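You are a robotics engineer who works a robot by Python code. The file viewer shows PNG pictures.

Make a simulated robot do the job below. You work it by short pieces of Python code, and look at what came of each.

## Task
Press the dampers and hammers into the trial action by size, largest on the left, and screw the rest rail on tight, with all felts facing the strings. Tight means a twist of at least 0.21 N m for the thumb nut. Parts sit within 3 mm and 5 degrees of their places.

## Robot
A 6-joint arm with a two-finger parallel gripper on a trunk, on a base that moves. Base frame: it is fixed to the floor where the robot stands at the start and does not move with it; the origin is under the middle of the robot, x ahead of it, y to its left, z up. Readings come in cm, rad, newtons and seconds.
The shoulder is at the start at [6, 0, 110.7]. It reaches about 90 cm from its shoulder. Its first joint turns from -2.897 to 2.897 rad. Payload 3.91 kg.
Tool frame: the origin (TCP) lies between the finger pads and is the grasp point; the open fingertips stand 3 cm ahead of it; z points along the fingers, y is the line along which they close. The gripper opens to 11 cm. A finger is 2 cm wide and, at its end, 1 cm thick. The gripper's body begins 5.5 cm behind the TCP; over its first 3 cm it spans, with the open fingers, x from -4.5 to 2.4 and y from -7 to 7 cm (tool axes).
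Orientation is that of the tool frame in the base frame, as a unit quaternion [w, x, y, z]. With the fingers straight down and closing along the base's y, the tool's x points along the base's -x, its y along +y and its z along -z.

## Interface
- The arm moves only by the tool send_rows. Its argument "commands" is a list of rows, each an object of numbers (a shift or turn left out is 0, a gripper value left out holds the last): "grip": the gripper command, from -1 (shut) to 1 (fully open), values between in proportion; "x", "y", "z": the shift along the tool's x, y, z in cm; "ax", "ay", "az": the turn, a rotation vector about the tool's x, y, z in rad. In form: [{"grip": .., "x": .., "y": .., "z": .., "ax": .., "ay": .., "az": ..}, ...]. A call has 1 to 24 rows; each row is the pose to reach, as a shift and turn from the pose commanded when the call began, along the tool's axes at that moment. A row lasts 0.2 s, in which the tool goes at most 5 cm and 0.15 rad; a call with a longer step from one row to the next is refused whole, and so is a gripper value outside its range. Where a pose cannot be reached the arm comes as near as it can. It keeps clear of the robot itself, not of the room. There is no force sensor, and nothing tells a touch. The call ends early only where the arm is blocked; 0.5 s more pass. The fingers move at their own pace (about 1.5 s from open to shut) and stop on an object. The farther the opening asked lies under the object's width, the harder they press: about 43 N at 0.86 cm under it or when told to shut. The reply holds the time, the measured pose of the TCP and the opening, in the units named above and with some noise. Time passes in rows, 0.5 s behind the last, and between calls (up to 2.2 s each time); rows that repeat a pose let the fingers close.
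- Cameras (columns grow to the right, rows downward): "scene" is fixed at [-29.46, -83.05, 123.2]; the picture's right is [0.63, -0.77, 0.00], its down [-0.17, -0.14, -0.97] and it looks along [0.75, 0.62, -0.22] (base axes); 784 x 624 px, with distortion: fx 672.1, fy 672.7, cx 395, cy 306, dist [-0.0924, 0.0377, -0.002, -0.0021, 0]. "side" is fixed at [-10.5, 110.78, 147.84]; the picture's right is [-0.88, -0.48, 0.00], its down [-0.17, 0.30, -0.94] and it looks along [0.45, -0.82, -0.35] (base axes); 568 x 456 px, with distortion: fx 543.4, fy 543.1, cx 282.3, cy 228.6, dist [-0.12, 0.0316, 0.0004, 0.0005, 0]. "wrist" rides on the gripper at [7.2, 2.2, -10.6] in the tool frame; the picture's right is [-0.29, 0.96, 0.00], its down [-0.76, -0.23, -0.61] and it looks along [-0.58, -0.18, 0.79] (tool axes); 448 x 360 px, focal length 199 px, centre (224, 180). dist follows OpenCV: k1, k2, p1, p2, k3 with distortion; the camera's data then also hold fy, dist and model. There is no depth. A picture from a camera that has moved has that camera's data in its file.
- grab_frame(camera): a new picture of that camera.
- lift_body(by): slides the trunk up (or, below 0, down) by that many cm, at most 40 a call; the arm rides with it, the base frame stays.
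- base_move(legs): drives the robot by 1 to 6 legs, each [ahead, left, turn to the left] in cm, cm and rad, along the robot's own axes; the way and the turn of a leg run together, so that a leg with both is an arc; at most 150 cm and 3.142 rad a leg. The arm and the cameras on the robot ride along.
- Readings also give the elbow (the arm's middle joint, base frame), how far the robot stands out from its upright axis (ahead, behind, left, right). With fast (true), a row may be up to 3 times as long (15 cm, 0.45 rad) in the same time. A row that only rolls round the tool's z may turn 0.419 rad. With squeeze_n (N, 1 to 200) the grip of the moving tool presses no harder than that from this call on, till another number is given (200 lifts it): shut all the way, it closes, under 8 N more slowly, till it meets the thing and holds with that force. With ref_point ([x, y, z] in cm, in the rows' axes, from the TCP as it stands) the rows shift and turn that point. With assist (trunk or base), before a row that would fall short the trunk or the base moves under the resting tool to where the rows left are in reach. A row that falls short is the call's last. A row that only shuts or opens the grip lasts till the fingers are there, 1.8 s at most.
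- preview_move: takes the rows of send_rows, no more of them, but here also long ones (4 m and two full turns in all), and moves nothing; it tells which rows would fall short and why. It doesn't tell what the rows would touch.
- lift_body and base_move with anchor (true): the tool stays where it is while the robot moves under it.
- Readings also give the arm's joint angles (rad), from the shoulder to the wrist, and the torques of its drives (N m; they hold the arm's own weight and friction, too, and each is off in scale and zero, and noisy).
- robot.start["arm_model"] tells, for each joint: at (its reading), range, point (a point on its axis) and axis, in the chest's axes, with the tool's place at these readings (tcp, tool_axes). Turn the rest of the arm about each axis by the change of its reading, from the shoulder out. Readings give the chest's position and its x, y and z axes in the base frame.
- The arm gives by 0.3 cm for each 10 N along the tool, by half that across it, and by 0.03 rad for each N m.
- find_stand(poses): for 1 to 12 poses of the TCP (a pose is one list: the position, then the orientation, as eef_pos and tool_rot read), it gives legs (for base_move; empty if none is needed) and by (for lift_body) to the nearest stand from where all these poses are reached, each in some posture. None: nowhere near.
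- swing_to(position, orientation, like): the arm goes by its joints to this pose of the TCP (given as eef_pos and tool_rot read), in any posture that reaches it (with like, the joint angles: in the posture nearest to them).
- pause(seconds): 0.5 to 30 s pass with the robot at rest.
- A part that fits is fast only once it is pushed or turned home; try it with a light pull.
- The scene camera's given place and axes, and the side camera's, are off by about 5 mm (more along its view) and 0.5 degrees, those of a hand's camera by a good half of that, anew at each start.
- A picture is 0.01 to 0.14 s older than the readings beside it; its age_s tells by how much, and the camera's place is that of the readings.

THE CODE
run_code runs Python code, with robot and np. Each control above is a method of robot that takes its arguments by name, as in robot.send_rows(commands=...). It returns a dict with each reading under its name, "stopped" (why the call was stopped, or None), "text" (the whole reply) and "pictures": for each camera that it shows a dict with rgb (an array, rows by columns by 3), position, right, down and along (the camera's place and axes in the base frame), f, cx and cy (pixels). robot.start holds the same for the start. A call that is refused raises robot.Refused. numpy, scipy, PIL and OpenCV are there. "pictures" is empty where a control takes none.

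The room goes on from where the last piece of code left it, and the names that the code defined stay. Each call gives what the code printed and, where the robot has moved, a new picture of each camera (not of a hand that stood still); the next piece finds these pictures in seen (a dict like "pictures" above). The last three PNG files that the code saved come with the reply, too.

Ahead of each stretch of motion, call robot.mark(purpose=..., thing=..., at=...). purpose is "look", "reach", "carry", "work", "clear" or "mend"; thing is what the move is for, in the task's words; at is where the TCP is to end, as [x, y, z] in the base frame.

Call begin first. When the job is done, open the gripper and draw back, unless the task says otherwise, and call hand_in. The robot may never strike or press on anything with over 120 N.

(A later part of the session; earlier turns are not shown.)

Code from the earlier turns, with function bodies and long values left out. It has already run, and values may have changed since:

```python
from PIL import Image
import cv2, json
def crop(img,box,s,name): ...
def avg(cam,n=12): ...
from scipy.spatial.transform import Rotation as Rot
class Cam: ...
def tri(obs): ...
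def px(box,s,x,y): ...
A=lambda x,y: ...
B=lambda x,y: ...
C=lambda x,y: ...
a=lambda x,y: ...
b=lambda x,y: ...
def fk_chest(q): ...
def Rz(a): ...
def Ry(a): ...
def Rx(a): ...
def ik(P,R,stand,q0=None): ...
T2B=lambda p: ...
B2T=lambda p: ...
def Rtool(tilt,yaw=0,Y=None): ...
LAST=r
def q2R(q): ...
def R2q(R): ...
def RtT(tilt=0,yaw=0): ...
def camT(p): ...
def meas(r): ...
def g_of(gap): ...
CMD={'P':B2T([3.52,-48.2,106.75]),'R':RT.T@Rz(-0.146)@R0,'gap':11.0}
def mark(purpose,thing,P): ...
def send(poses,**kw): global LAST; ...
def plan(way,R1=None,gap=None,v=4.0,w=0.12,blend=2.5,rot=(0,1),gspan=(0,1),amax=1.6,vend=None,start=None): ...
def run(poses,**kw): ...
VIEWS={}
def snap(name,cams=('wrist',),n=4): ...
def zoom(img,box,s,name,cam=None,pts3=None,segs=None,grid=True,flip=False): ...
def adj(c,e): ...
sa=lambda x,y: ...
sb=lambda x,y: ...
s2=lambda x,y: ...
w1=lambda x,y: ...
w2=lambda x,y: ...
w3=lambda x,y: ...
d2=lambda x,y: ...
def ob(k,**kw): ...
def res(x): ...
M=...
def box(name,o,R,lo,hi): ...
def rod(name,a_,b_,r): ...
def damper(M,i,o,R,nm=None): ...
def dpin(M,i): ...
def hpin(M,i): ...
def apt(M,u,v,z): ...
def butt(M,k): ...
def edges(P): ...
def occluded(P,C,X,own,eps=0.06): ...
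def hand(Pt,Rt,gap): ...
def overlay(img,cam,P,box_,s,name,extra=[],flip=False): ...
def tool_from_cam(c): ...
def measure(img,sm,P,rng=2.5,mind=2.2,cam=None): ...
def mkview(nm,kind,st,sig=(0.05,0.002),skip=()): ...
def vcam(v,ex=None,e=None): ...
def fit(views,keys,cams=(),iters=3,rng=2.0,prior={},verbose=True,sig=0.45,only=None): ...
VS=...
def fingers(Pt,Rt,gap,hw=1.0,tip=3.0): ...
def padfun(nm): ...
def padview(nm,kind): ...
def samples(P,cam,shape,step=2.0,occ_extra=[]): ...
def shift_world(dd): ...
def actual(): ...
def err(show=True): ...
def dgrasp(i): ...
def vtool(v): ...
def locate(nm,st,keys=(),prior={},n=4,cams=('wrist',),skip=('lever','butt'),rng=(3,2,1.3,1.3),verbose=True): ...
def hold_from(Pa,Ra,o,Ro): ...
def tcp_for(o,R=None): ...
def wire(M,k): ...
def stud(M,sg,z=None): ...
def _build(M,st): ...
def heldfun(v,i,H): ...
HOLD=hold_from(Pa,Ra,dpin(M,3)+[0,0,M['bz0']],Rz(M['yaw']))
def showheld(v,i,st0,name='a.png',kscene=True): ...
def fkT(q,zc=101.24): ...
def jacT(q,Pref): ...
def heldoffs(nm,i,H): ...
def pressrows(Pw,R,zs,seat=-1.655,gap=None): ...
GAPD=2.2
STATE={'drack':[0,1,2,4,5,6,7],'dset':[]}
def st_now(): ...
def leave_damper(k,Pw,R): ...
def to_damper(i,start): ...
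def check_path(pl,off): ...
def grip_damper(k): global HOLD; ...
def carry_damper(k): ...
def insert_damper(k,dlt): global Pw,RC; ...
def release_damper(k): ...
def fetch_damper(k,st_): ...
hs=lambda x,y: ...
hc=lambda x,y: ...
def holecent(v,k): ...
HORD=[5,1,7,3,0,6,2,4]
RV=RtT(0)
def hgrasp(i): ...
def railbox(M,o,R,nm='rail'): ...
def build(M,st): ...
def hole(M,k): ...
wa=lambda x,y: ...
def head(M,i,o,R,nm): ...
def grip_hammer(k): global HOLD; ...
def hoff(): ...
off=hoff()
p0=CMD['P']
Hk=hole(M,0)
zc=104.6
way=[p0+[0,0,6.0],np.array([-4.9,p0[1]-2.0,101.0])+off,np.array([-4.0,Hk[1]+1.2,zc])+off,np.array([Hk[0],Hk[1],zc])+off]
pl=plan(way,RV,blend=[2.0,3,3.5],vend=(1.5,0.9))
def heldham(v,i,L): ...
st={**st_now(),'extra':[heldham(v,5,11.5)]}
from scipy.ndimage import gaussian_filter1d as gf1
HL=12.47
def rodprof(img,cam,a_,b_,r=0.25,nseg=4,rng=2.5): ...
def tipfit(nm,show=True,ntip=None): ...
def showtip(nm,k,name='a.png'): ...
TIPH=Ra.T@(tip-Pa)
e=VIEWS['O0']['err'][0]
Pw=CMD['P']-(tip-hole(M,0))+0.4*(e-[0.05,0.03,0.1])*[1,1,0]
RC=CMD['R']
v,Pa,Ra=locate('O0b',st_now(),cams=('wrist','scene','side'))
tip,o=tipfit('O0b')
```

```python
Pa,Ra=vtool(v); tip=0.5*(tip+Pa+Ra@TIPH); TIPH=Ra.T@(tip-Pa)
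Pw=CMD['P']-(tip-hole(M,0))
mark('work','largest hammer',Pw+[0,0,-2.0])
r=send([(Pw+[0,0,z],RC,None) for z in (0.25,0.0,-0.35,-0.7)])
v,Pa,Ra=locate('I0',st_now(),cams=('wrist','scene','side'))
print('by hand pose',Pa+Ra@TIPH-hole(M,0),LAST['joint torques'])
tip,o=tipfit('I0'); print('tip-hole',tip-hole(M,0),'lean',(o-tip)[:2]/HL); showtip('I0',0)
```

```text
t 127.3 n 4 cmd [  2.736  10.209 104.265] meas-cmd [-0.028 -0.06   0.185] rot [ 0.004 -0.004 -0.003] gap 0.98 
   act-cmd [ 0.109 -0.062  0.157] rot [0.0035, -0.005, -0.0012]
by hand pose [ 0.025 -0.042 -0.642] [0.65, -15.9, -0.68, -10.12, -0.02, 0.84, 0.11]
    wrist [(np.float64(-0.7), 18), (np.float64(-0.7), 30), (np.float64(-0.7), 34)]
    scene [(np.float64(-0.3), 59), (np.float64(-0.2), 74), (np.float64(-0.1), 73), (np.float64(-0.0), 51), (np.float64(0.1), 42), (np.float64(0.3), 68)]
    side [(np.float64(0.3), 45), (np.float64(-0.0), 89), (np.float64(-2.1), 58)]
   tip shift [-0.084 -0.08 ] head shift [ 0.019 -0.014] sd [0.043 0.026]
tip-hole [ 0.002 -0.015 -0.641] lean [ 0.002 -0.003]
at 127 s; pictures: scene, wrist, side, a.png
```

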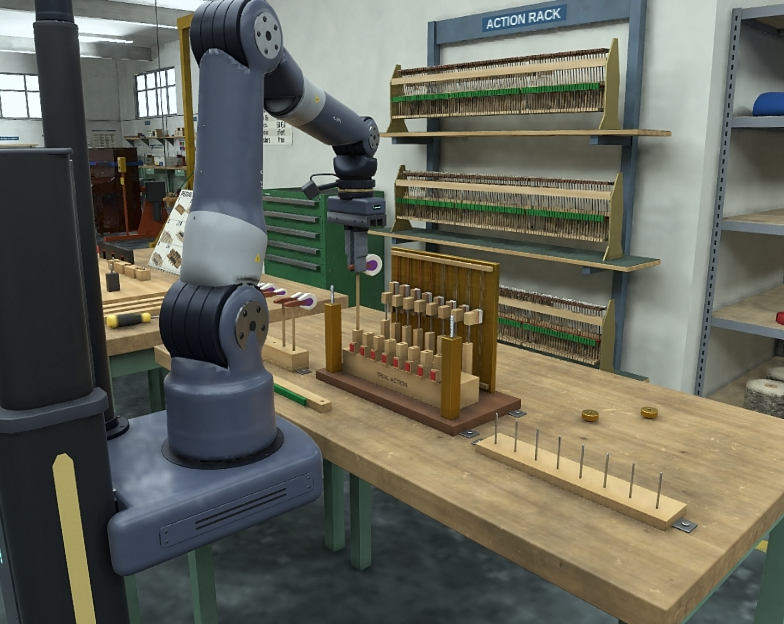

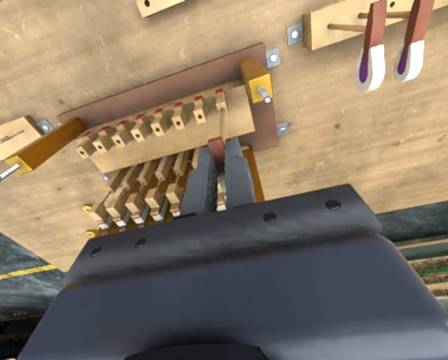

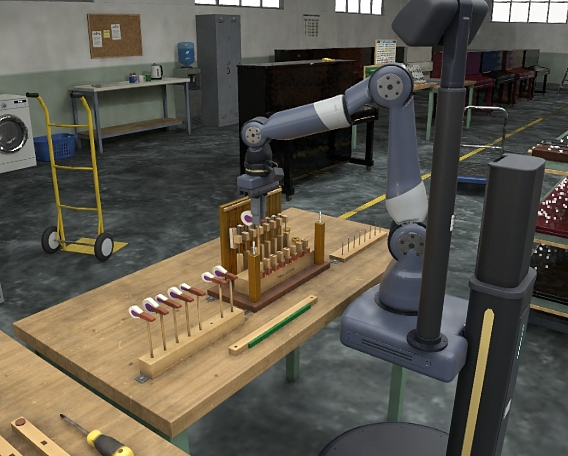

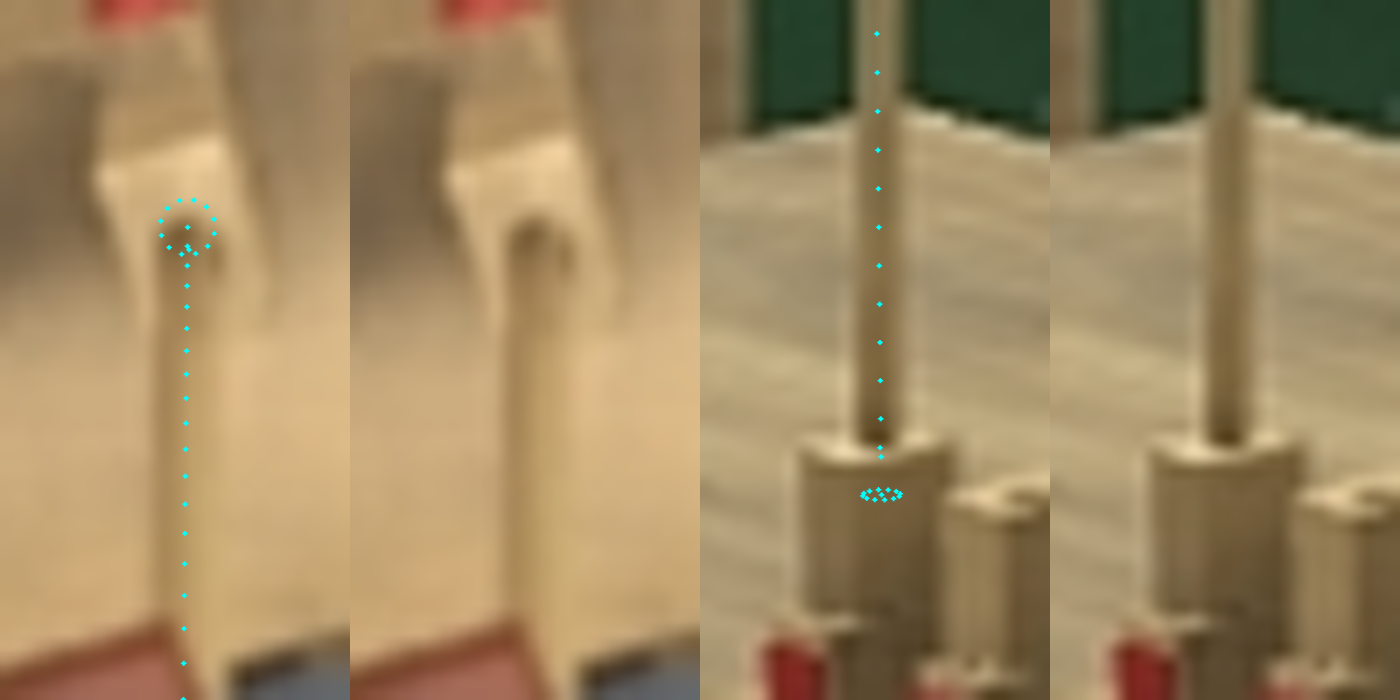

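```python
def stage(nm,zs,k):
    r=send([(Pw+[0,0,z],RC,None) for z in zs])
    v,Pa,Ra=locate(nm,st_now()); d_=Pa+Ra@TIPH-hole(M,k); print('tip-hole',d_,LAST['joint torques']); return d_[2]-zs[-1]
g=stage('I0b',(-1.1,-1.5),0)
if g<0.5: g=stage('I0c',(-1.9,-2.3),0)
```

```text
t 128.1 n 2 cmd [  2.736  10.209 103.465] meas-cmd [ 0.012 -0.054  0.125] rot [ 0.005 -0.008 -0.003] gap 0.98 
   act-cmd [ 0.092 -0.081  0.224] rot [0.005, -0.0059, -0.0012]
tip-hole [ 0.021 -0.04  -1.374] [0.61, -15.55, -0.66, -8.57, -0.23, 0.84, 0.13]
t 128.7 n 2 cmd [  2.736  10.209 102.665] meas-cmd [ 0.095 -0.143  0.285] rot [ 0.003 -0.008 -0.003] gap 0.98 
   act-cmd [ 0.07  -0.058  0.326] rot [0.004, -0.0074, -0.0015]
tip-hole [ 0.021 -0.032 -2.072] [0.48, -14.57, -0.74, -7.73, -0.35, 0.5, 0.18]
at 129 s; pictures: scene, wrist, side
```

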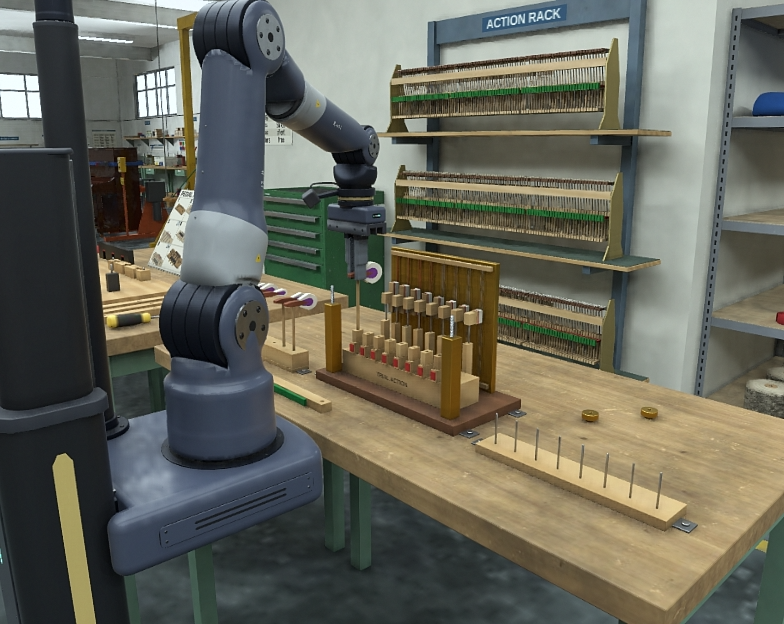

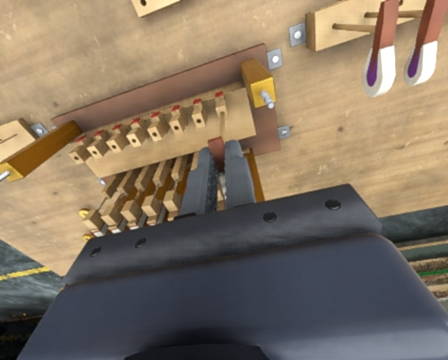

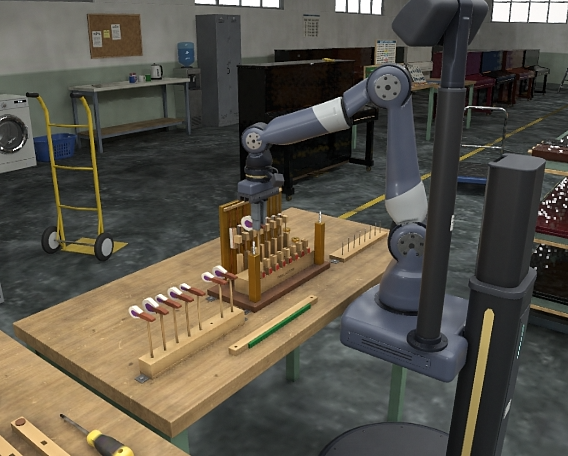

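```python
g=stage('I0d',(-2.65,-2.95),0)
```

```text
t 129.3 n 2 cmd [  2.736  10.209 102.015] meas-cmd [ 0.041 -0.12   0.935] rot [ 0.003 -0.012 -0.003] gap 0.98 
   act-cmd [ 0.013 -0.028  0.976] rot [0.0025, -0.0108, -0.0015]
tip-hole [ 0.015 -0.024 -2.072] [0.44, -3.61, -0.58, -1.05, -0.32, -0.05, 0.18]
at 129 s; pictures: scene, wrist, side
```

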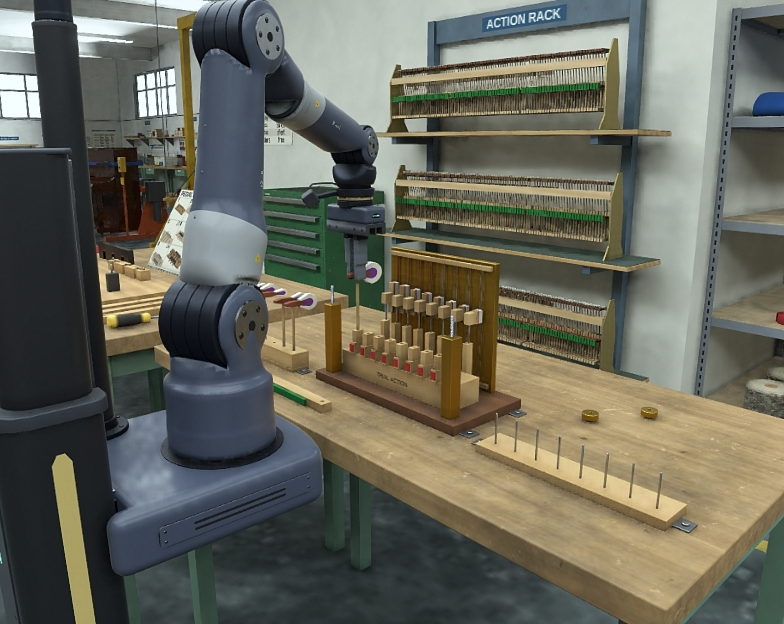

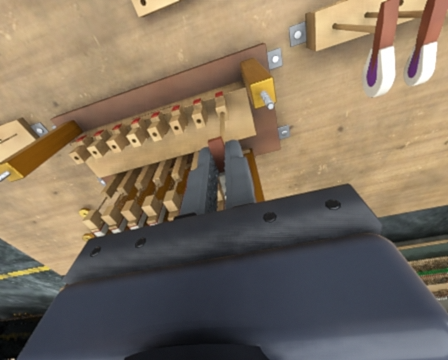

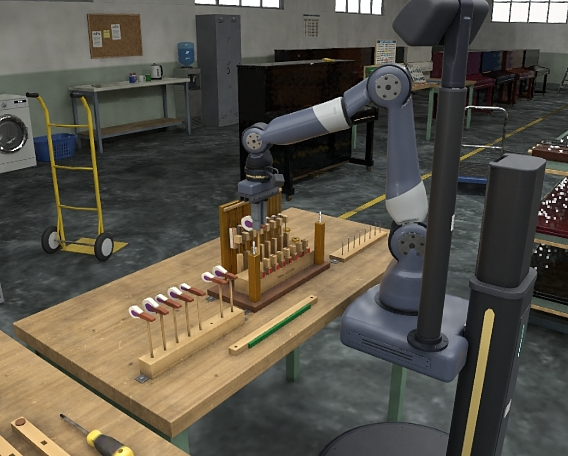

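```python
def release_hammer(k):
    Pe=Pw+[0,0,-2.28]; mark('clear',f'hammer {k+1} by size',Pe)
    r=send([(Pw+[0,0,-2.6],RC,None),(Pe,RC,None),(Pe,RC,GAPD)])
    STATE.setdefault('hset',[]).append(k); M[f'qz{k}']=100.82
def fetch_hammer(k):
    global TIPH
    i=HORD[k]; Pg=hgrasp(i)+[-0.05,-0.04,-0.08]; P0=CMD['P']
    mark('reach',f'hammer {k+1} by size',Pg)
    pl=plan([P0+[0,0,4.6],np.array([0.3,19.,106.3]),Pg+[0,0,5.0],Pg],RV,blend=[1.6,5,2.2],vend=(1.5,0.8))
    r=run(pl); assert not r['stopped']
    v=grip_hammer(k); HOLD[0][1]=0.02
    assert 0.9<LAST['finger_gap']<1.1
    off=hoff(); p0=CMD['P']; Hk=hole(M,k); zc=104.5
    way=[p0+[0,0,6.0],np.array([-4.9,p0[1]-2.0,101.0])+off]
    if p0[1]>30 or k>2: way+=[np.array([-4.6,min(18,p0[1]-8),103.6])+off]
    way+=[np.array([-3.6,Hk[1]+0.7,zc])+off,np.array([Hk[0]-0.1,Hk[1],zc-.3])+off,np.array([Hk[0]-0.1,Hk[1],Hk[2]+HL+0.45])+off]
    pl=plan(way,RV,blend=[2.0,3]+[3]*(len(way)-5)+[2.5,0.8],vend=(1.5,0.8))
    mark('carry',f'hammer {k+1} by size',np.array([Hk[0],Hk[1],100.82])+off)
    r=run(pl); STATE['hrack'].remove(i); assert not r['stopped']
    v,Pa,Ra=locate(f'O{k}',st_now(),cams=('wrist','scene','side'),skip=(f'butt{k}',))
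    tip,o=tipfit(f'O{k}'); print('tip-hole',tip-Hk,'lean',(o-tip)[:2]/HL); showtip(f'O{k}',k)
    TIPH=Ra.T@(tip-Pa)
release_hammer(0); fetch_hammer(1)
```

```text
t 130.2 n 3 cmd [  2.736  10.209 102.685] meas-cmd [ 0.06  -0.107  0.085] rot [-0.     0.002 -0.003] gap 2.17 
t 133.9 n 17 cmd [-1.109 47.194 95.39 ] meas-cmd [ 0.07  -0.058  0.24 ] rot [-0.     0.004 -0.003] gap 2.17 
   act-cmd [ 0.05  -0.093  0.163] rot [0.0009, 0.0001, -0.0013]
to centre [-0.     0.133 -0.083]
t 134.8 n 2 cmd [-1.109 47.327 95.39 ] meas-cmd [ 0.174 -0.145  0.08 ] rot [-0.     0.004 -0.001] gap 0.96 
   act-cmd [0.099 0.003 0.201] rot [0.0005, 0.0009, -0.0012]
hold [-0.073 -0.096  2.321]
t 139.8 n 20 cmd [  2.729   7.189 105.655] meas-cmd [-0.001 -0.069  0.025] rot [-0.     0.002 -0.001] gap 0.96 
   act-cmd [ 0.038 -0.002  0.078] rot [0.0003, 0.0029, -0.0011]
    wrist [(np.float64(-1.0), 39), (np.float64(-1.3), 40), (np.float64(-1.5), 33)]
    scene [(np.float64(-0.3), 67), (np.float64(-0.1), 73), (np.float64(-0.1), 69), (np.float64(-0.0), 66), (np.float64(-0.0), 52), (np.float64(0.1), 56)]
    side [(np.float64(-1.5), 39), (np.float64(-0.6), 38), (np.float64(1.3), 55)]
   tip shift [-0.142 -0.167] head shift [ 0.011 -0.009] sd [0.039 0.025]
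tip-hole [-0.235 -0.171  0.528] lean [0.014 0.013]
at 140 s; pictures: scene, wrist, side, a.png
```

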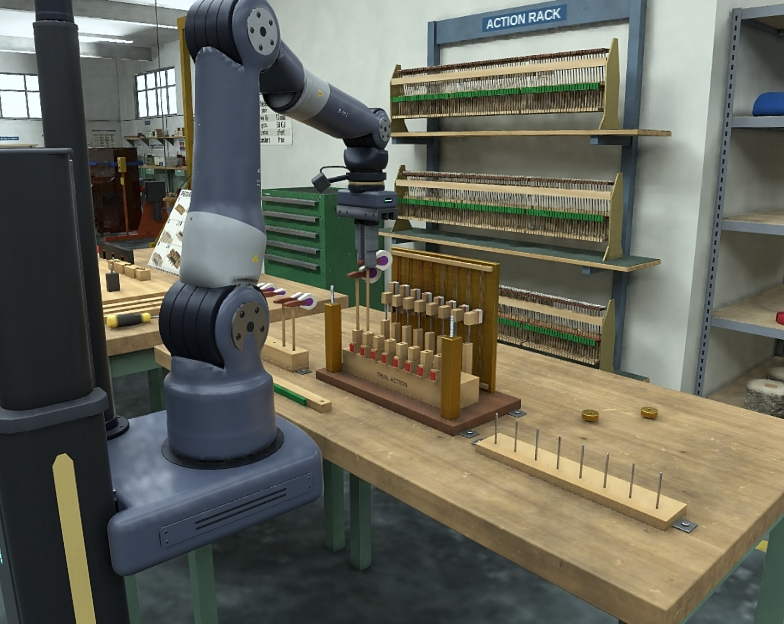

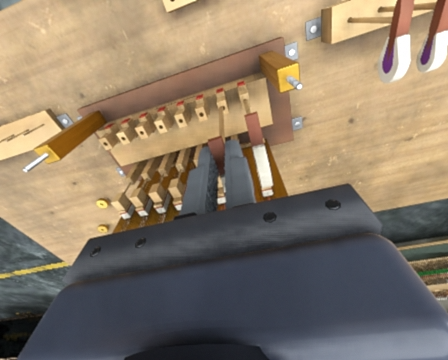

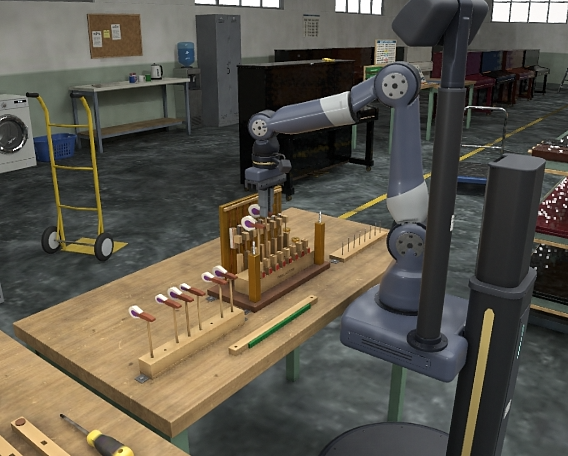

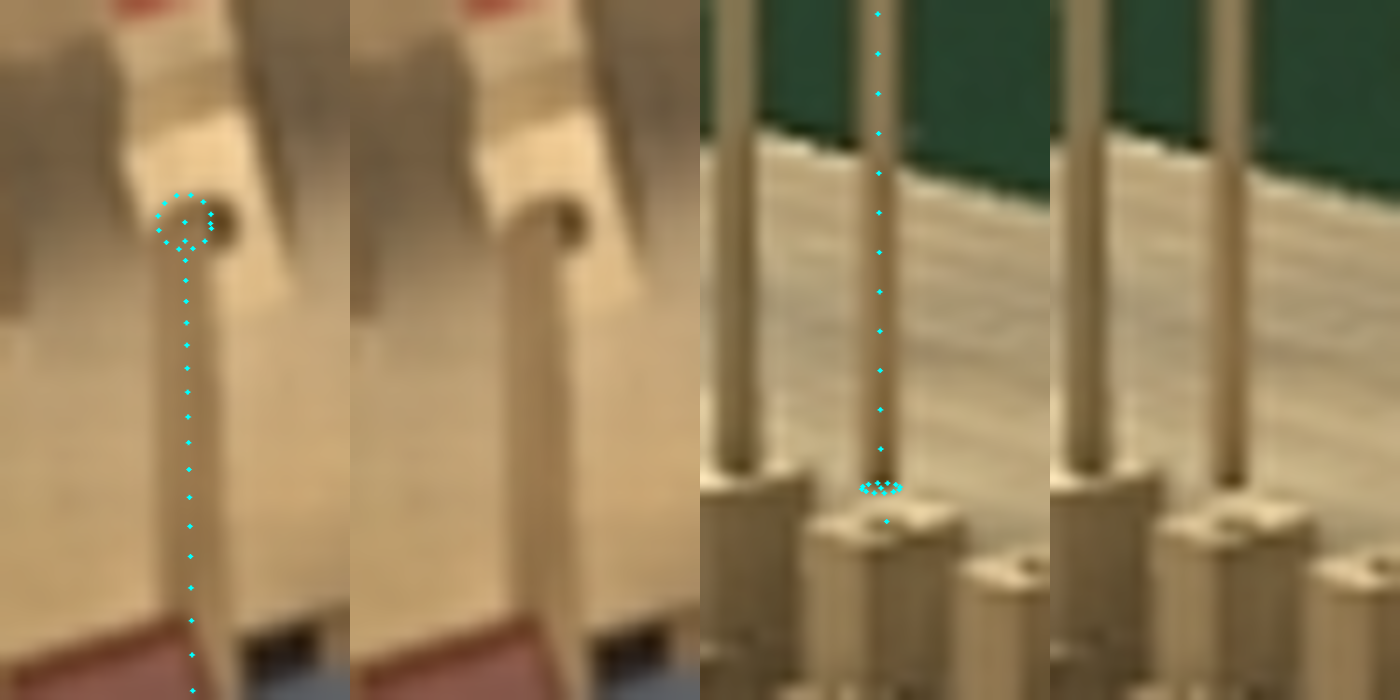

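```python
def aim_hammer(nm,k):
    global Pw,RC
    d=VIEWS[nm]; Pa,Ra=vtool(d['view']); tip,o=d['tip'],d['head']; e,w=d['err']; a_=(o-tip)/np.linalg.norm(o-tip)
    Rk=Rot.from_rotvec(np.cross(a_,[0,0,1.]))
    if Rk.magnitude()<0.004: Rk=Rot.identity()
    Rk=Rk.as_matrix(); Pn=hole(M,k)-Rk@(tip-Pa)
    Pw=Pn-e+0.4*(e-[0.06,0.02,0.1])*[1,1,0]; RC=Rk@CMD['R']
    return np.linalg.norm((Pw-CMD['P'])[:2])+14*np.linalg.norm(Rot.from_matrix(Rk).as_rotvec())
def insert_hammer(k):
    global TIPH,Pw
    Hk=hole(M,k); big=aim_hammer(f'O{k}',k); print('correction',round(big,3))
    mark('work',f'hammer {k+1} by size',Pw+[0,0,-2.07])
    zs=(0.35,0.1,-0.3,-0.7)
    if big>0.3:
        r=send([(Pw+[0,0,0.3],RC,None)])
        v,Pa,Ra=locate(f'O{k}b',st_now(),cams=('wrist','scene','side'),skip=(f'butt{k}',)); t1=Pa+Ra@TIPH
        tip,o=tipfit(f'O{k}b'); print('tip-hole',tip-Hk,t1-Hk,'lean',(o-tip)[:2]/HL); tip=0.5*(tip+t1); TIPH=Ra.T@(tip-Pa)
        Pw=CMD['P']-(tip-Hk)*[.8,.8,1]; zs=(0.12,-0.25,-0.7)
    r=send([(Pw+[0,0,z],RC,None) for z in zs])
    v,Pa,Ra=locate(f'I{k}',st_now()); d_=Pa+Ra@TIPH-Hk; print('entry',d_,LAST['joint torques'])
    if d_[2]>-0.45: print('NOT IN'); return False
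    r=send([(Pw+[0,0,z],RC,None) for z in (-1.3,-2.0,-2.65,-3.05)])
    v,Pa,Ra=locate(f'P{k}',st_now(),cams=('wrist','scene')); d_=Pa+Ra@TIPH-Hk; print('pressed',d_,LAST['joint torques'])
    return d_[2]<-1.97
ok=insert_hammer(1); print(ok)
zoom(VIEWS['P1']['scene'],(335,245,405,350),9,'a.png');
```

```text
correction 0.302
t 140.5 n 1 cmd [  2.744   7.16  105.428] meas-cmd [0.063 0.032 0.172] rot [-0.     0.005 -0.001] gap 0.96 
   act-cmd [-0.009 -0.051  0.119] rot [0.0003, 0.0061, -0.0014]
    wrist [(np.float64(-0.9), 40), (np.float64(-1.3), 40), (np.float64(-1.5), 33)]
    scene [(np.float64(-0.2), 39), (np.float64(-0.0), 65), (np.float64(-0.0), 65), (np.float64(-0.3), 72), (np.float64(-0.2), 53), (np.float64(-0.1), 60)]
    side [(np.float64(1.7), 52), (np.float64(-0.2), 77), (np.float64(0.9), 85)]
   tip shift [-0.098 -0.177] head shift [ 0.004 -0.001] sd [0.04  0.026]
tip-hole [-0.058 -0.068  0.344] [-0.103 -0.058  0.34 ] lean [-0.001  0.001]
t 141.6 n 3 cmd [  2.809   7.211 104.386] meas-cmd [-0.007 -0.049  0.204] rot [-0.002  0.001 -0.001] gap 0.96 
   act-cmd [-0.031 -0.018  0.155] rot [-0.0013, 0.0007, -0.0014]
entry [ 0.043 -0.002 -0.663] [0.59, -15.58, -0.79, -11.3, -0.19, -0.22, 0.16]
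t 142.5 n 4 cmd [  2.809   7.211 102.036] meas-cmd [-0.115 -0.004  0.974] rot [-0.001 -0.005 -0.005] gap 0.96 
   act-cmd [-0.072  0.013  1.036] rot [-0.0016, -0.0033, -0.002]
pressed [ 0.06   0.023 -2.131] [0.17, -3.47, -0.63, -1.68, 0.31, -1.08, 0.13]
True
at 143 s; pictures: scene, wrist, side, a.png
```

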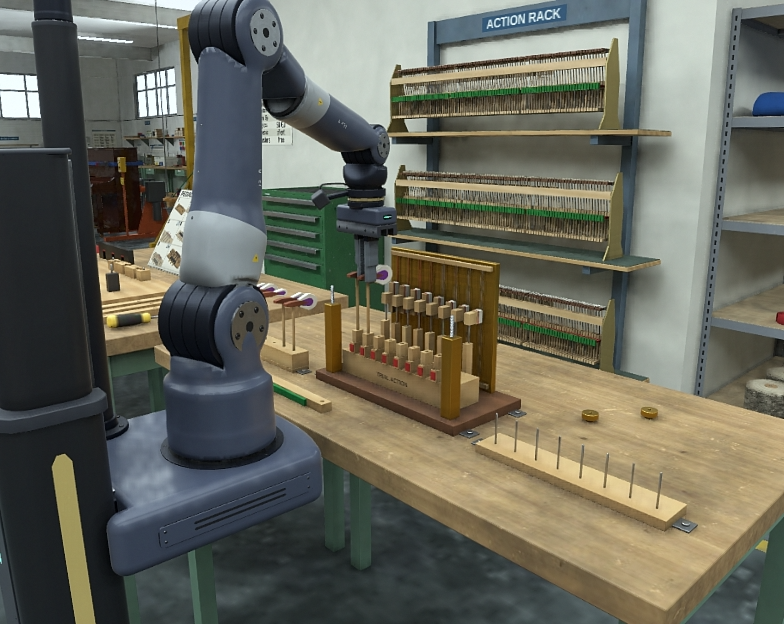

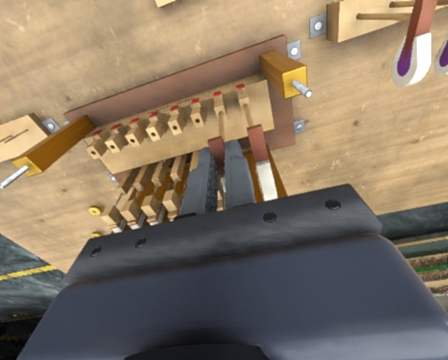

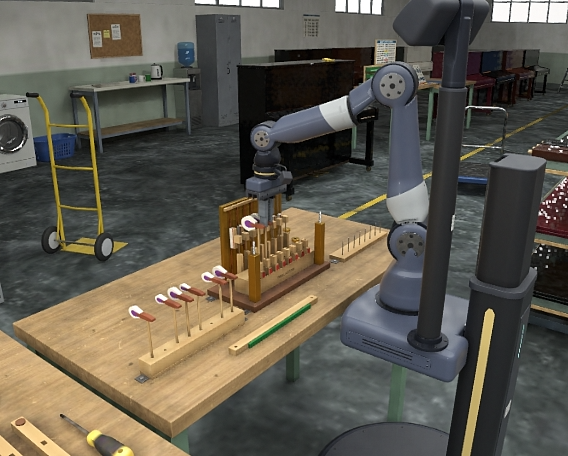

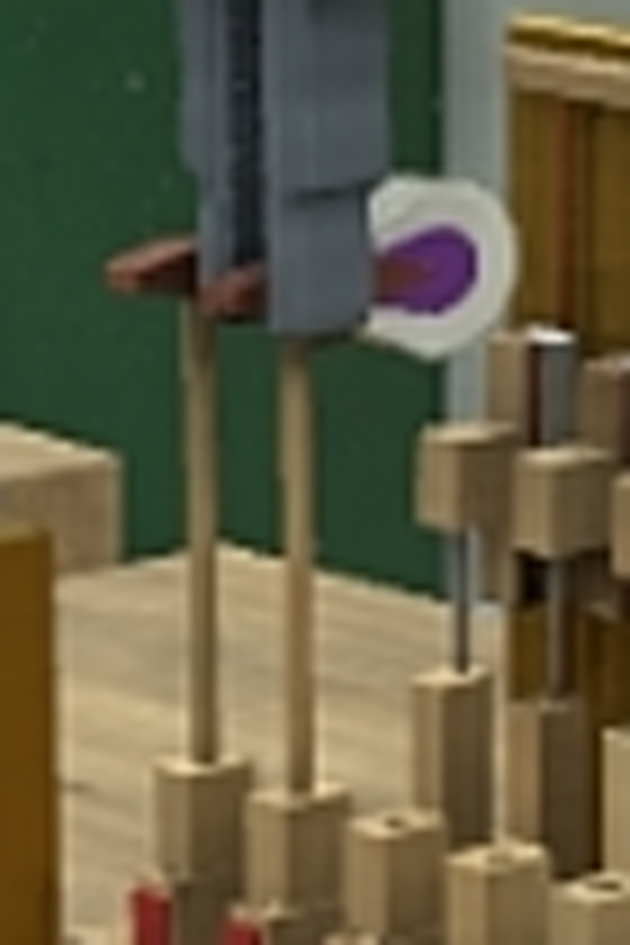

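```python
def grip_hammer(k):
    global HOLD
    i=HORD[k]
    v,Pa,Ra=locate(f'G{k}',st_now()); dP=hgrasp(i)-Pa; print('to centre',dP)
    assert np.abs(dP).max()<0.45
    dP[2]=0; dP[0]=0; dP[1]=0.7*(dP[1]-0.02)
    rows=[(CMD['P']+dP,CMD['R'],None)] if abs(dP[1])>0.035 else []
    P1=rows[0][0] if rows else CMD['P']
    r=send(rows+[(P1,CMD['R'],0.0)])
    v,Pa,Ra=locate(f'C{k}',st_now(),skip=(f'head{i}',f'shank{i}'))
    HOLD=hold_from(Pa,Ra,hpin(M,i)+[0,0,M['hz0']],Rz(M['yaw'])); print('hold',HOLD[0])
    return v
def fetch_hammer(k):
    global TIPH
    i=HORD[k]; Pg=hgrasp(i)+[-0.05,-0.03,-0.1]; P0=CMD['P']
    mark('reach',f'hammer {k+1} by size',Pg)
    pl=plan([P0+[0,0,4.6],np.array([0.3,18.,106.3]),Pg+[0,0,5.0],Pg],RV,blend=[1.6,5,2.2],vend=(1.5,0.8))
    r=run(pl); assert not r['stopped']
    v=grip_hammer(k); HOLD[0][1]=0.02
    assert 0.9<LAST['finger_gap']<1.1
    off=hoff(); p0=CMD['P']; Hk=hole(M,k); zc=104.5
    way=[p0+[0,0,6.0],np.array([-4.9,p0[1]-2.0,101.0])+off,np.array([-4.6,min(18,p0[1]-8),103.6])+off]
    way+=[np.array([-3.6,Hk[1]+0.7,zc])+off,np.array([Hk[0],Hk[1]+.06,zc-.3])+off,np.array([Hk[0],Hk[1]+.06,Hk[2]+HL+0.45])+off]
    pl=plan(way,RV,blend=[2.0,3,3,2.5,0.8],vend=(1.5,0.8))
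    mark('carry',f'hammer {k+1} by size',np.array([Hk[0],Hk[1],100.82])+off)
    r=run(pl); STATE['hrack'].remove(i); assert not r['stopped']
    v,Pa,Ra=locate(f'O{k}',st_now(),cams=('wrist','scene','side'),skip=(f'butt{k}',))
    tip,o=tipfit(f'O{k}'); print('tip-hole',tip-Hk,'lean',(o-tip)[:2]/HL); showtip(f'O{k}',k)
    TIPH=Ra.T@(tip-Pa)
release_hammer(1); fetch_hammer(2)
```

```text
t 143.7 n 3 cmd [  2.809   7.211 102.806] meas-cmd [ 0.126 -0.06   0.114] rot [-0.003 -0.005 -0.003] gap 2.26 
t 146.8 n 13 cmd [-1.133 25.597 95.37 ] meas-cmd [-0.116  0.053  0.16 ] rot [ 0.002  0.002 -0.005] gap 2.26 
   act-cmd [-0.005  0.085  0.13 ] rot [0.0008, -0.0007, -0.0045]
to centre [ 0.055 -0.055 -0.03 ]
t 147.6 n 2 cmd [-1.133 25.544 95.37 ] meas-cmd [-0.119  0.125  0.2  ] rot [ 0.002  0.002 -0.005] gap 0.95 
   act-cmd [-0.006  0.165  0.169] rot [0.001, 0.001, -0.0046]
hold [-0.179 -0.084  2.269]
t 151.1 n 15 cmd [  2.719   4.248 105.603] meas-cmd [-0.093 -0.023  0.077] rot [-0.     0.002 -0.003] gap 0.95 
   act-cmd [ 0.007 -0.035  0.072] rot [0.0014, -0.0004, -0.0034]
    wrist [(np.float64(-0.4), 7), (np.float64(-0.6), 23), (np.float64(-1.1), 21)]
    scene [(np.float64(-0.6), 89), (np.float64(-0.4), 79), (np.float64(0.2), 63), (np.float64(-0.1), 75), (np.float64(-0.1), 31), (np.float64(0.9), 25)]
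    side [(np.float64(-2.4), 46), (np.float64(-0.0), 46), (np.float64(1.3), 73)]
   tip shift [-0.043 -0.087] head shift [ 0.005 -0.001] sd [0.05  0.034]
tip-hole [-0.019 -0.055  0.522] lean [0.003 0.006]
at 151 s; pictures: scene, wrist, side, a.png
```

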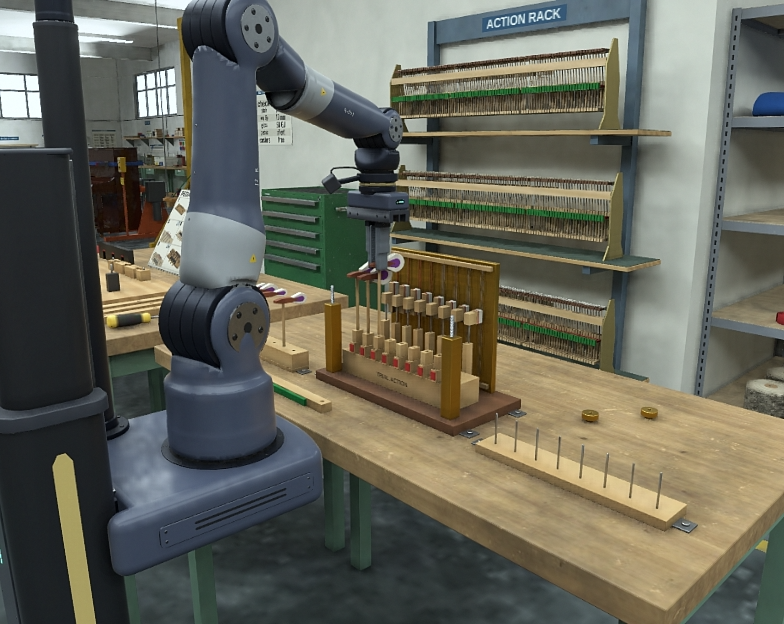

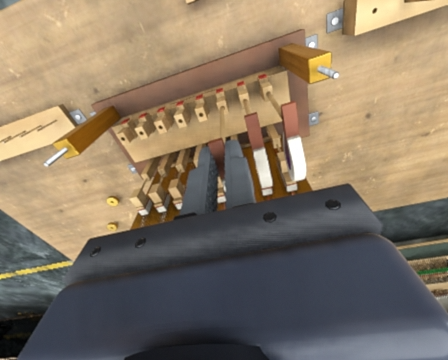

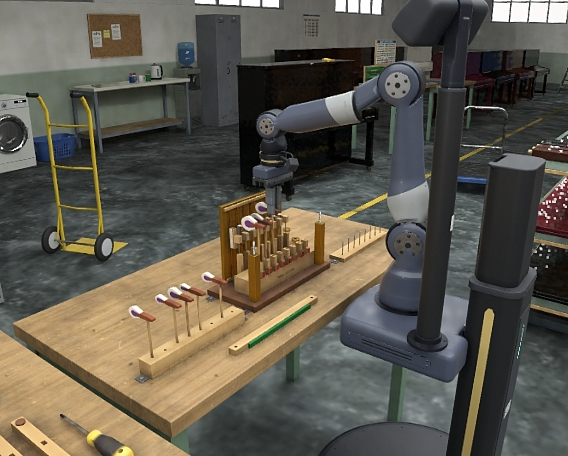

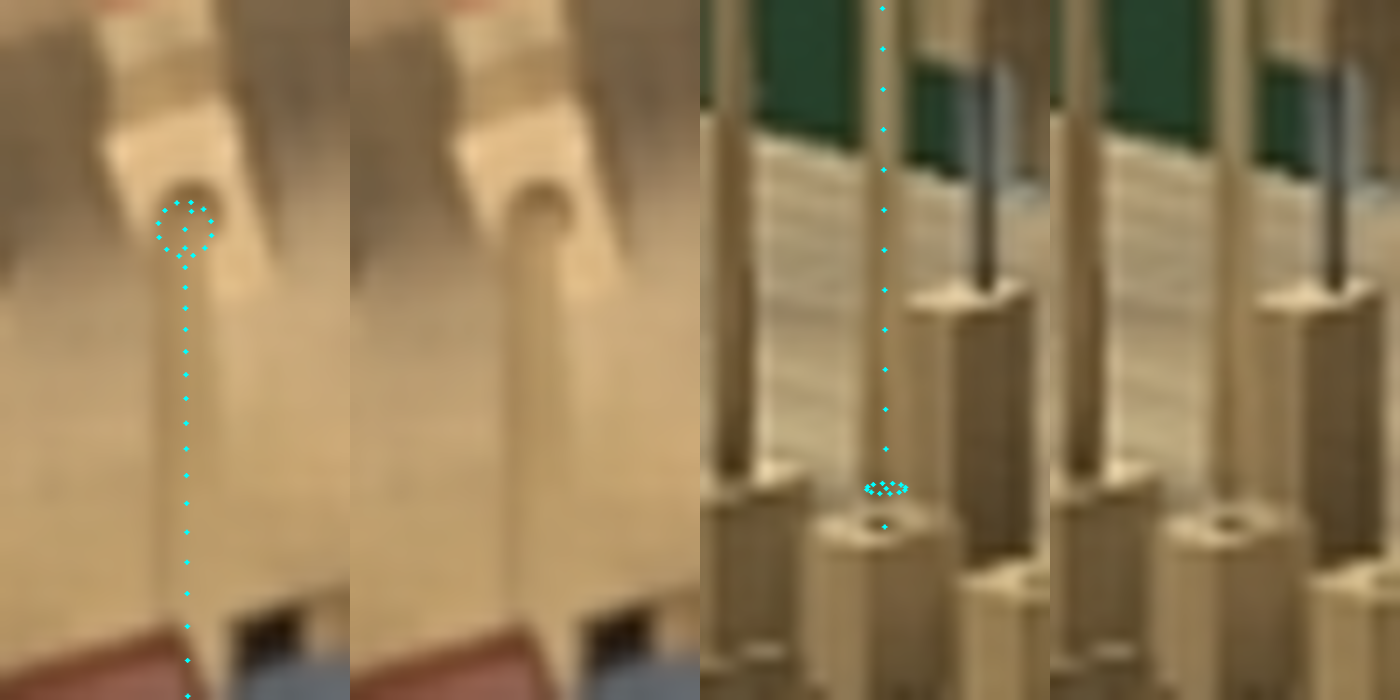

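```python
ok=insert_hammer(2); print(ok)
if ok: release_hammer(2); fetch_hammer(3)
```

```text
correction 0.172
t 152.3 n 4 cmd [  2.679   4.185 104.381] meas-cmd [ 0.107 -0.018  0.239] rot [-0.002 -0.005 -0.003] gap 0.95 
   act-cmd [0.056 0.025 0.139] rot [-0.0001, -0.0042, -0.0035]
entry [ 0.084  0.016 -0.632] [0.61, -14.87, -0.62, -9.94, 0.1, 0.15, 0.1]
t 153.5 n 4 cmd [  2.679   4.185 102.031] meas-cmd [-0.067 -0.144  1.029] rot [ 0.    -0.009 -0.005] gap 0.95 
   act-cmd [-0.007  0.013  1.049] rot [0.0013, -0.0097, -0.0038]
pressed [ 0.103  0.025 -2.07 ] [-0.18, 0.11, -0.88, -0.78, 0.14, -0.6, 0.18]
True
t 154.4 n 3 cmd [  2.679   4.185 102.801] meas-cmd [0.105 0.134 0.189] rot [-0.     0.003 -0.005] gap 2.24 
t 158.3 n 17 cmd [-1.117 40.002 95.37 ] meas-cmd [ 0.095 -0.028  0.13 ] rot [ 0.002 -0.002 -0.001] gap 2.24 
   act-cmd [0.024 0.049 0.032] rot [0.0016, -0.0036, 0.0006]
to centre [ 0.026 -0.019  0.068]
t 158.8 n 1 cmd [-1.117 40.002 95.37 ] meas-cmd [ 0.071 -0.001  0.14 ] rot [ 0.    -0.002 -0.001] gap 0.94 
   act-cmd [-0.004  0.074  0.046] rot [0.0008, -0.0033, 0.0005]
hold [-0.167 -0.046  2.146]
t 163.0 n 19 cmd [  2.727   1.248 105.481] meas-cmd [ 0.136 -0.03   0.139] rot [ 0.    -0.002 -0.001] gap 0.94 
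   act-cmd [0.197 0.06  0.069] rot [0.0005, -0.0004, 0.0004]
    wrist [(np.float64(-0.4), 15), (np.float64(-0.7), 20), (np.float64(-0.8), 23)]
    scene [(np.float64(-0.2), 46), (np.float64(-1.2), 48), (np.float64(0.7), 32), (np.float64(2.0), 51), (np.float64(0.2), 48), (np.float64(-2.4), 45)]
    side [(np.float64(-2.1), 41), (np.float64(-1.9), 38), (np.float64(1.0), 78)]
   tip shift [-0.108 -0.075] head shift [ 0.007 -0.002] sd [0.06  0.029]
tip-hole [0.054 0.043 0.52 ] lean [0.012 0.006]
at 163 s; pictures: scene, wrist, side, a.png
```

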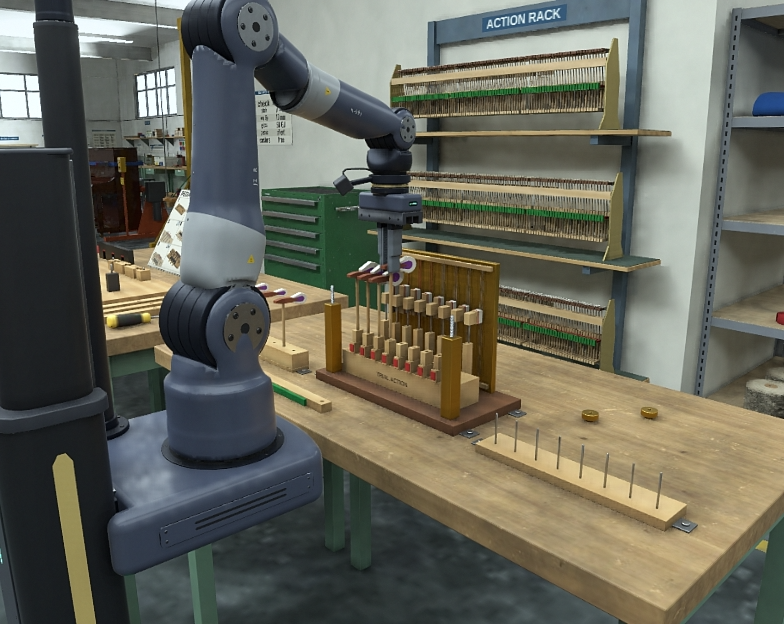

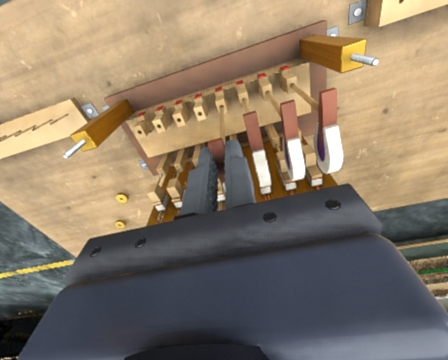

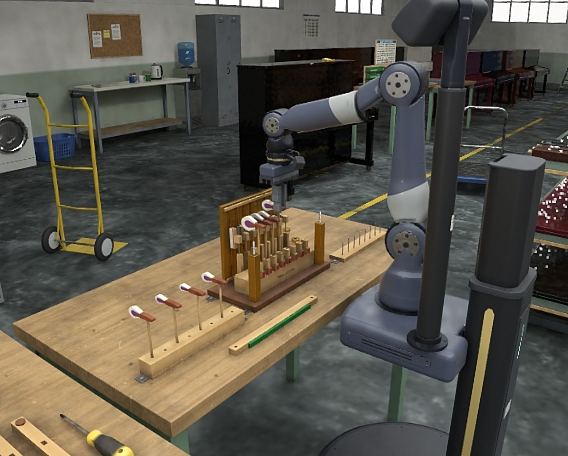

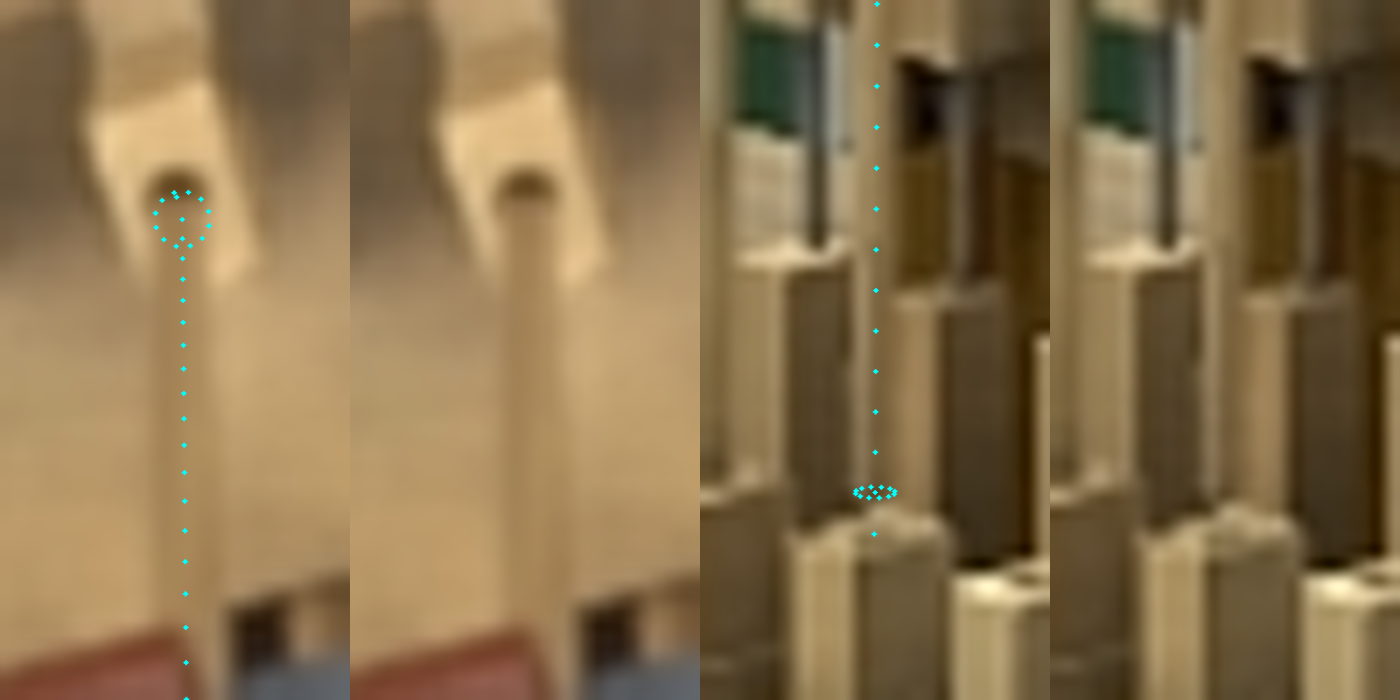

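```python
def tipfit(nm,show=True):
    d=VIEWS[nm]; v=d['view']; Pa,Ra=vtool(v); o=Pa+Ra@HOLD[0]; R=Ra@HOLD[1]; ax=R@[0,0,-1.]; tip=o+ax*HL+[-0.115,-0.09,0]; ax=(tip-o)/np.linalg.norm(tip-o); rows=[]
    for kind,cam,s0,s1,n,sg,rg in (('wrist',vcam(v),5.2,HL-.5,3,.25,1.8),('scene',vcam(VS[0]),1.5,HL-.3,8,.4,1.2)):
        res_=rodprof(d[kind],cam,o+ax*s0,o+ax*s1,nseg=n,rng=rg)
        if show: print('   ',kind,[(float(round(x[2],2)),int(x[3])) for x in res_])
        for Xm,nn,off_,stg,uv in res_:
            if stg<4 or abs(off_)>rg-.15: continue
            G=np.array([(cam.proj(Xm+1e-3*np.eye(3)[a_])-uv)@nn/1e-3 for a_ in (0,1)]); f=((Xm-o)@ax)/HL
            rows.append((np.r_[G*f,G*(1-f)],off_,sg*max(1,np.sqrt(20/stg))))
    A_=np.array([x[0] for x in rows]); b_=np.array([x[1] for x in rows]); s_=np.array([x[2] for x in rows]); w=np.ones(len(b_)); Pp=np.diag(1/np.array([.05,.08,.04,.03])**2)
    for it in range(15):
        W=w/s_**2; H=(A_*W[:,None]).T@A_+Pp; x=np.linalg.solve(H,(A_*W[:,None]).T@b_); w=1/(1+((b_-A_@x)/s_/1.3)**2)**2
    if show: print('   tip shift beyond the usual',x[:2],'sd',np.sqrt(np.diag(np.linalg.inv(H)))[:2])
    tip=tip+[x[0],x[1],0]; o=o+[x[2],x[3],0]; d['tip']=tip; d['head']=o
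    return tip,o
tip,o=tipfit('O3'); Pa,Ra=vtool(VIEWS['O3']['view']); TIPH=Ra.T@(tip-Pa); print(tip-hole(M,3))
ok=insert_hammer(3); print(ok)
if ok: release_hammer(3); fetch_hammer(4)
```

```text
wrist [(0.2, 15), (-0.0, 21), (0.1, 28)]
    scene [(-0.2, 65), (-1.1, 43), (-0.4, 39), (0.7, 32), (-1.0, 37), (-0.0, 43), (0.1, 46), (0.2, 43)]
   tip shift beyond the usual [-0.004  0.014] sd [0.037 0.026]
[0.044 0.042 0.52 ]
correction 0.419
t 163.7 n 1 cmd [  2.547   1.13  105.26 ] meas-cmd [ 0.109  0.057 -0.09 ] rot [ 0.001 -0.     0.001] gap 0.94 
   act-cmd [0.112 0.098 0.061] rot [-0.0004, -0.0007, 0.0005]
    wrist [(0.1, 22), (-0.1, 32), (-0.0, 33)]
    scene [(-0.5, 49), (-1.1, 26), (-0.0, 36), (0.5, 29), (-0.4, 49), (-0.2, 60), (0.7, 24), (0.6, 20)]
   tip shift beyond the usual [-0.002 -0.001] sd [0.042 0.027]
tip-hole [-0.024  0.026  0.294] [-0.026  0.04   0.292] lean [-0.001  0.002]
t 164.5 n 3 cmd [  2.567   1.104 104.267] meas-cmd [-0.031 -0.065  0.153] rot [ 0.001 -0.006  0.001] gap 0.94 
   act-cmd [0.084 0.1   0.158] rot [0.0005, -0.004, 0.0007]
entry [ 0.016  0.022 -0.603] [0.74, -13.71, -0.85, -10.6, 0.04, 0.58, 0.14]
t 165.6 n 4 cmd [  2.567   1.104 101.917] meas-cmd [ 0.042 -0.014  1.003] rot [ 0.005 -0.01  -0.001] gap 0.94 
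   act-cmd [0.049 0.07  1.005] rot [0.0032, -0.0087, 0.0002]
pressed [ 0.049  0.032 -2.104] [1.13, -0.7, -0.7, -1.01, -0.58, -0.07, 0.12]
True
t 166.5 n 3 cmd [  2.567   1.104 102.687] meas-cmd [0.035 0.035 0.043] rot [-0.003 -0.003 -0.001] gap 2.27 
t 171.2 n 21 cmd [-1.105 50.806 95.37 ] meas-cmd [ 0.136 -0.212  0.2  ] rot [ 0.    -0.002 -0.001] gap 2.27 
   act-cmd [ 0.122 -0.084  0.086] rot [0.0011, -0.0028, -0.0003]
to centre [-0.072  0.114  0.014]
t 172.1 n 2 cmd [-1.105 50.872 95.37 ] meas-cmd [ 0.086 -0.144  0.04 ] rot [-0.002 -0.002 -0.001] gap 0.95 
   act-cmd [ 0.032 -0.024  0.092] rot [-0.0001, -0.0013, -0.0005]
hold [-0.135 -0.012  2.192]
t 177.1 n 23 cmd [  2.756  -1.753 105.527] meas-cmd [ 0.185  0.031 -0.007] rot [-0.002 -0.002 -0.001] gap 0.95 
   act-cmd [0.108 0.077 0.106] rot [-0.0011, -0.0019, -0.0006]
    wrist [(-0.0, 15), (-0.2, 21), (0.1, 36)]
    scene [(-0.4, 59), (-0.4, 75), (-0.4, 84), (-0.4, 45), (-0.4, 81), (-0.4, 77), (-0.7, 28), (-0.8, 20)]
   tip shift beyond the usual [ 0.048 -0.035] sd [0.039 0.03 ]
tip-hole [ 0.051 -0.004  0.556] lean [0.007 0.01 ]
at 177 s; pictures: scene, wrist, side, a.png
```

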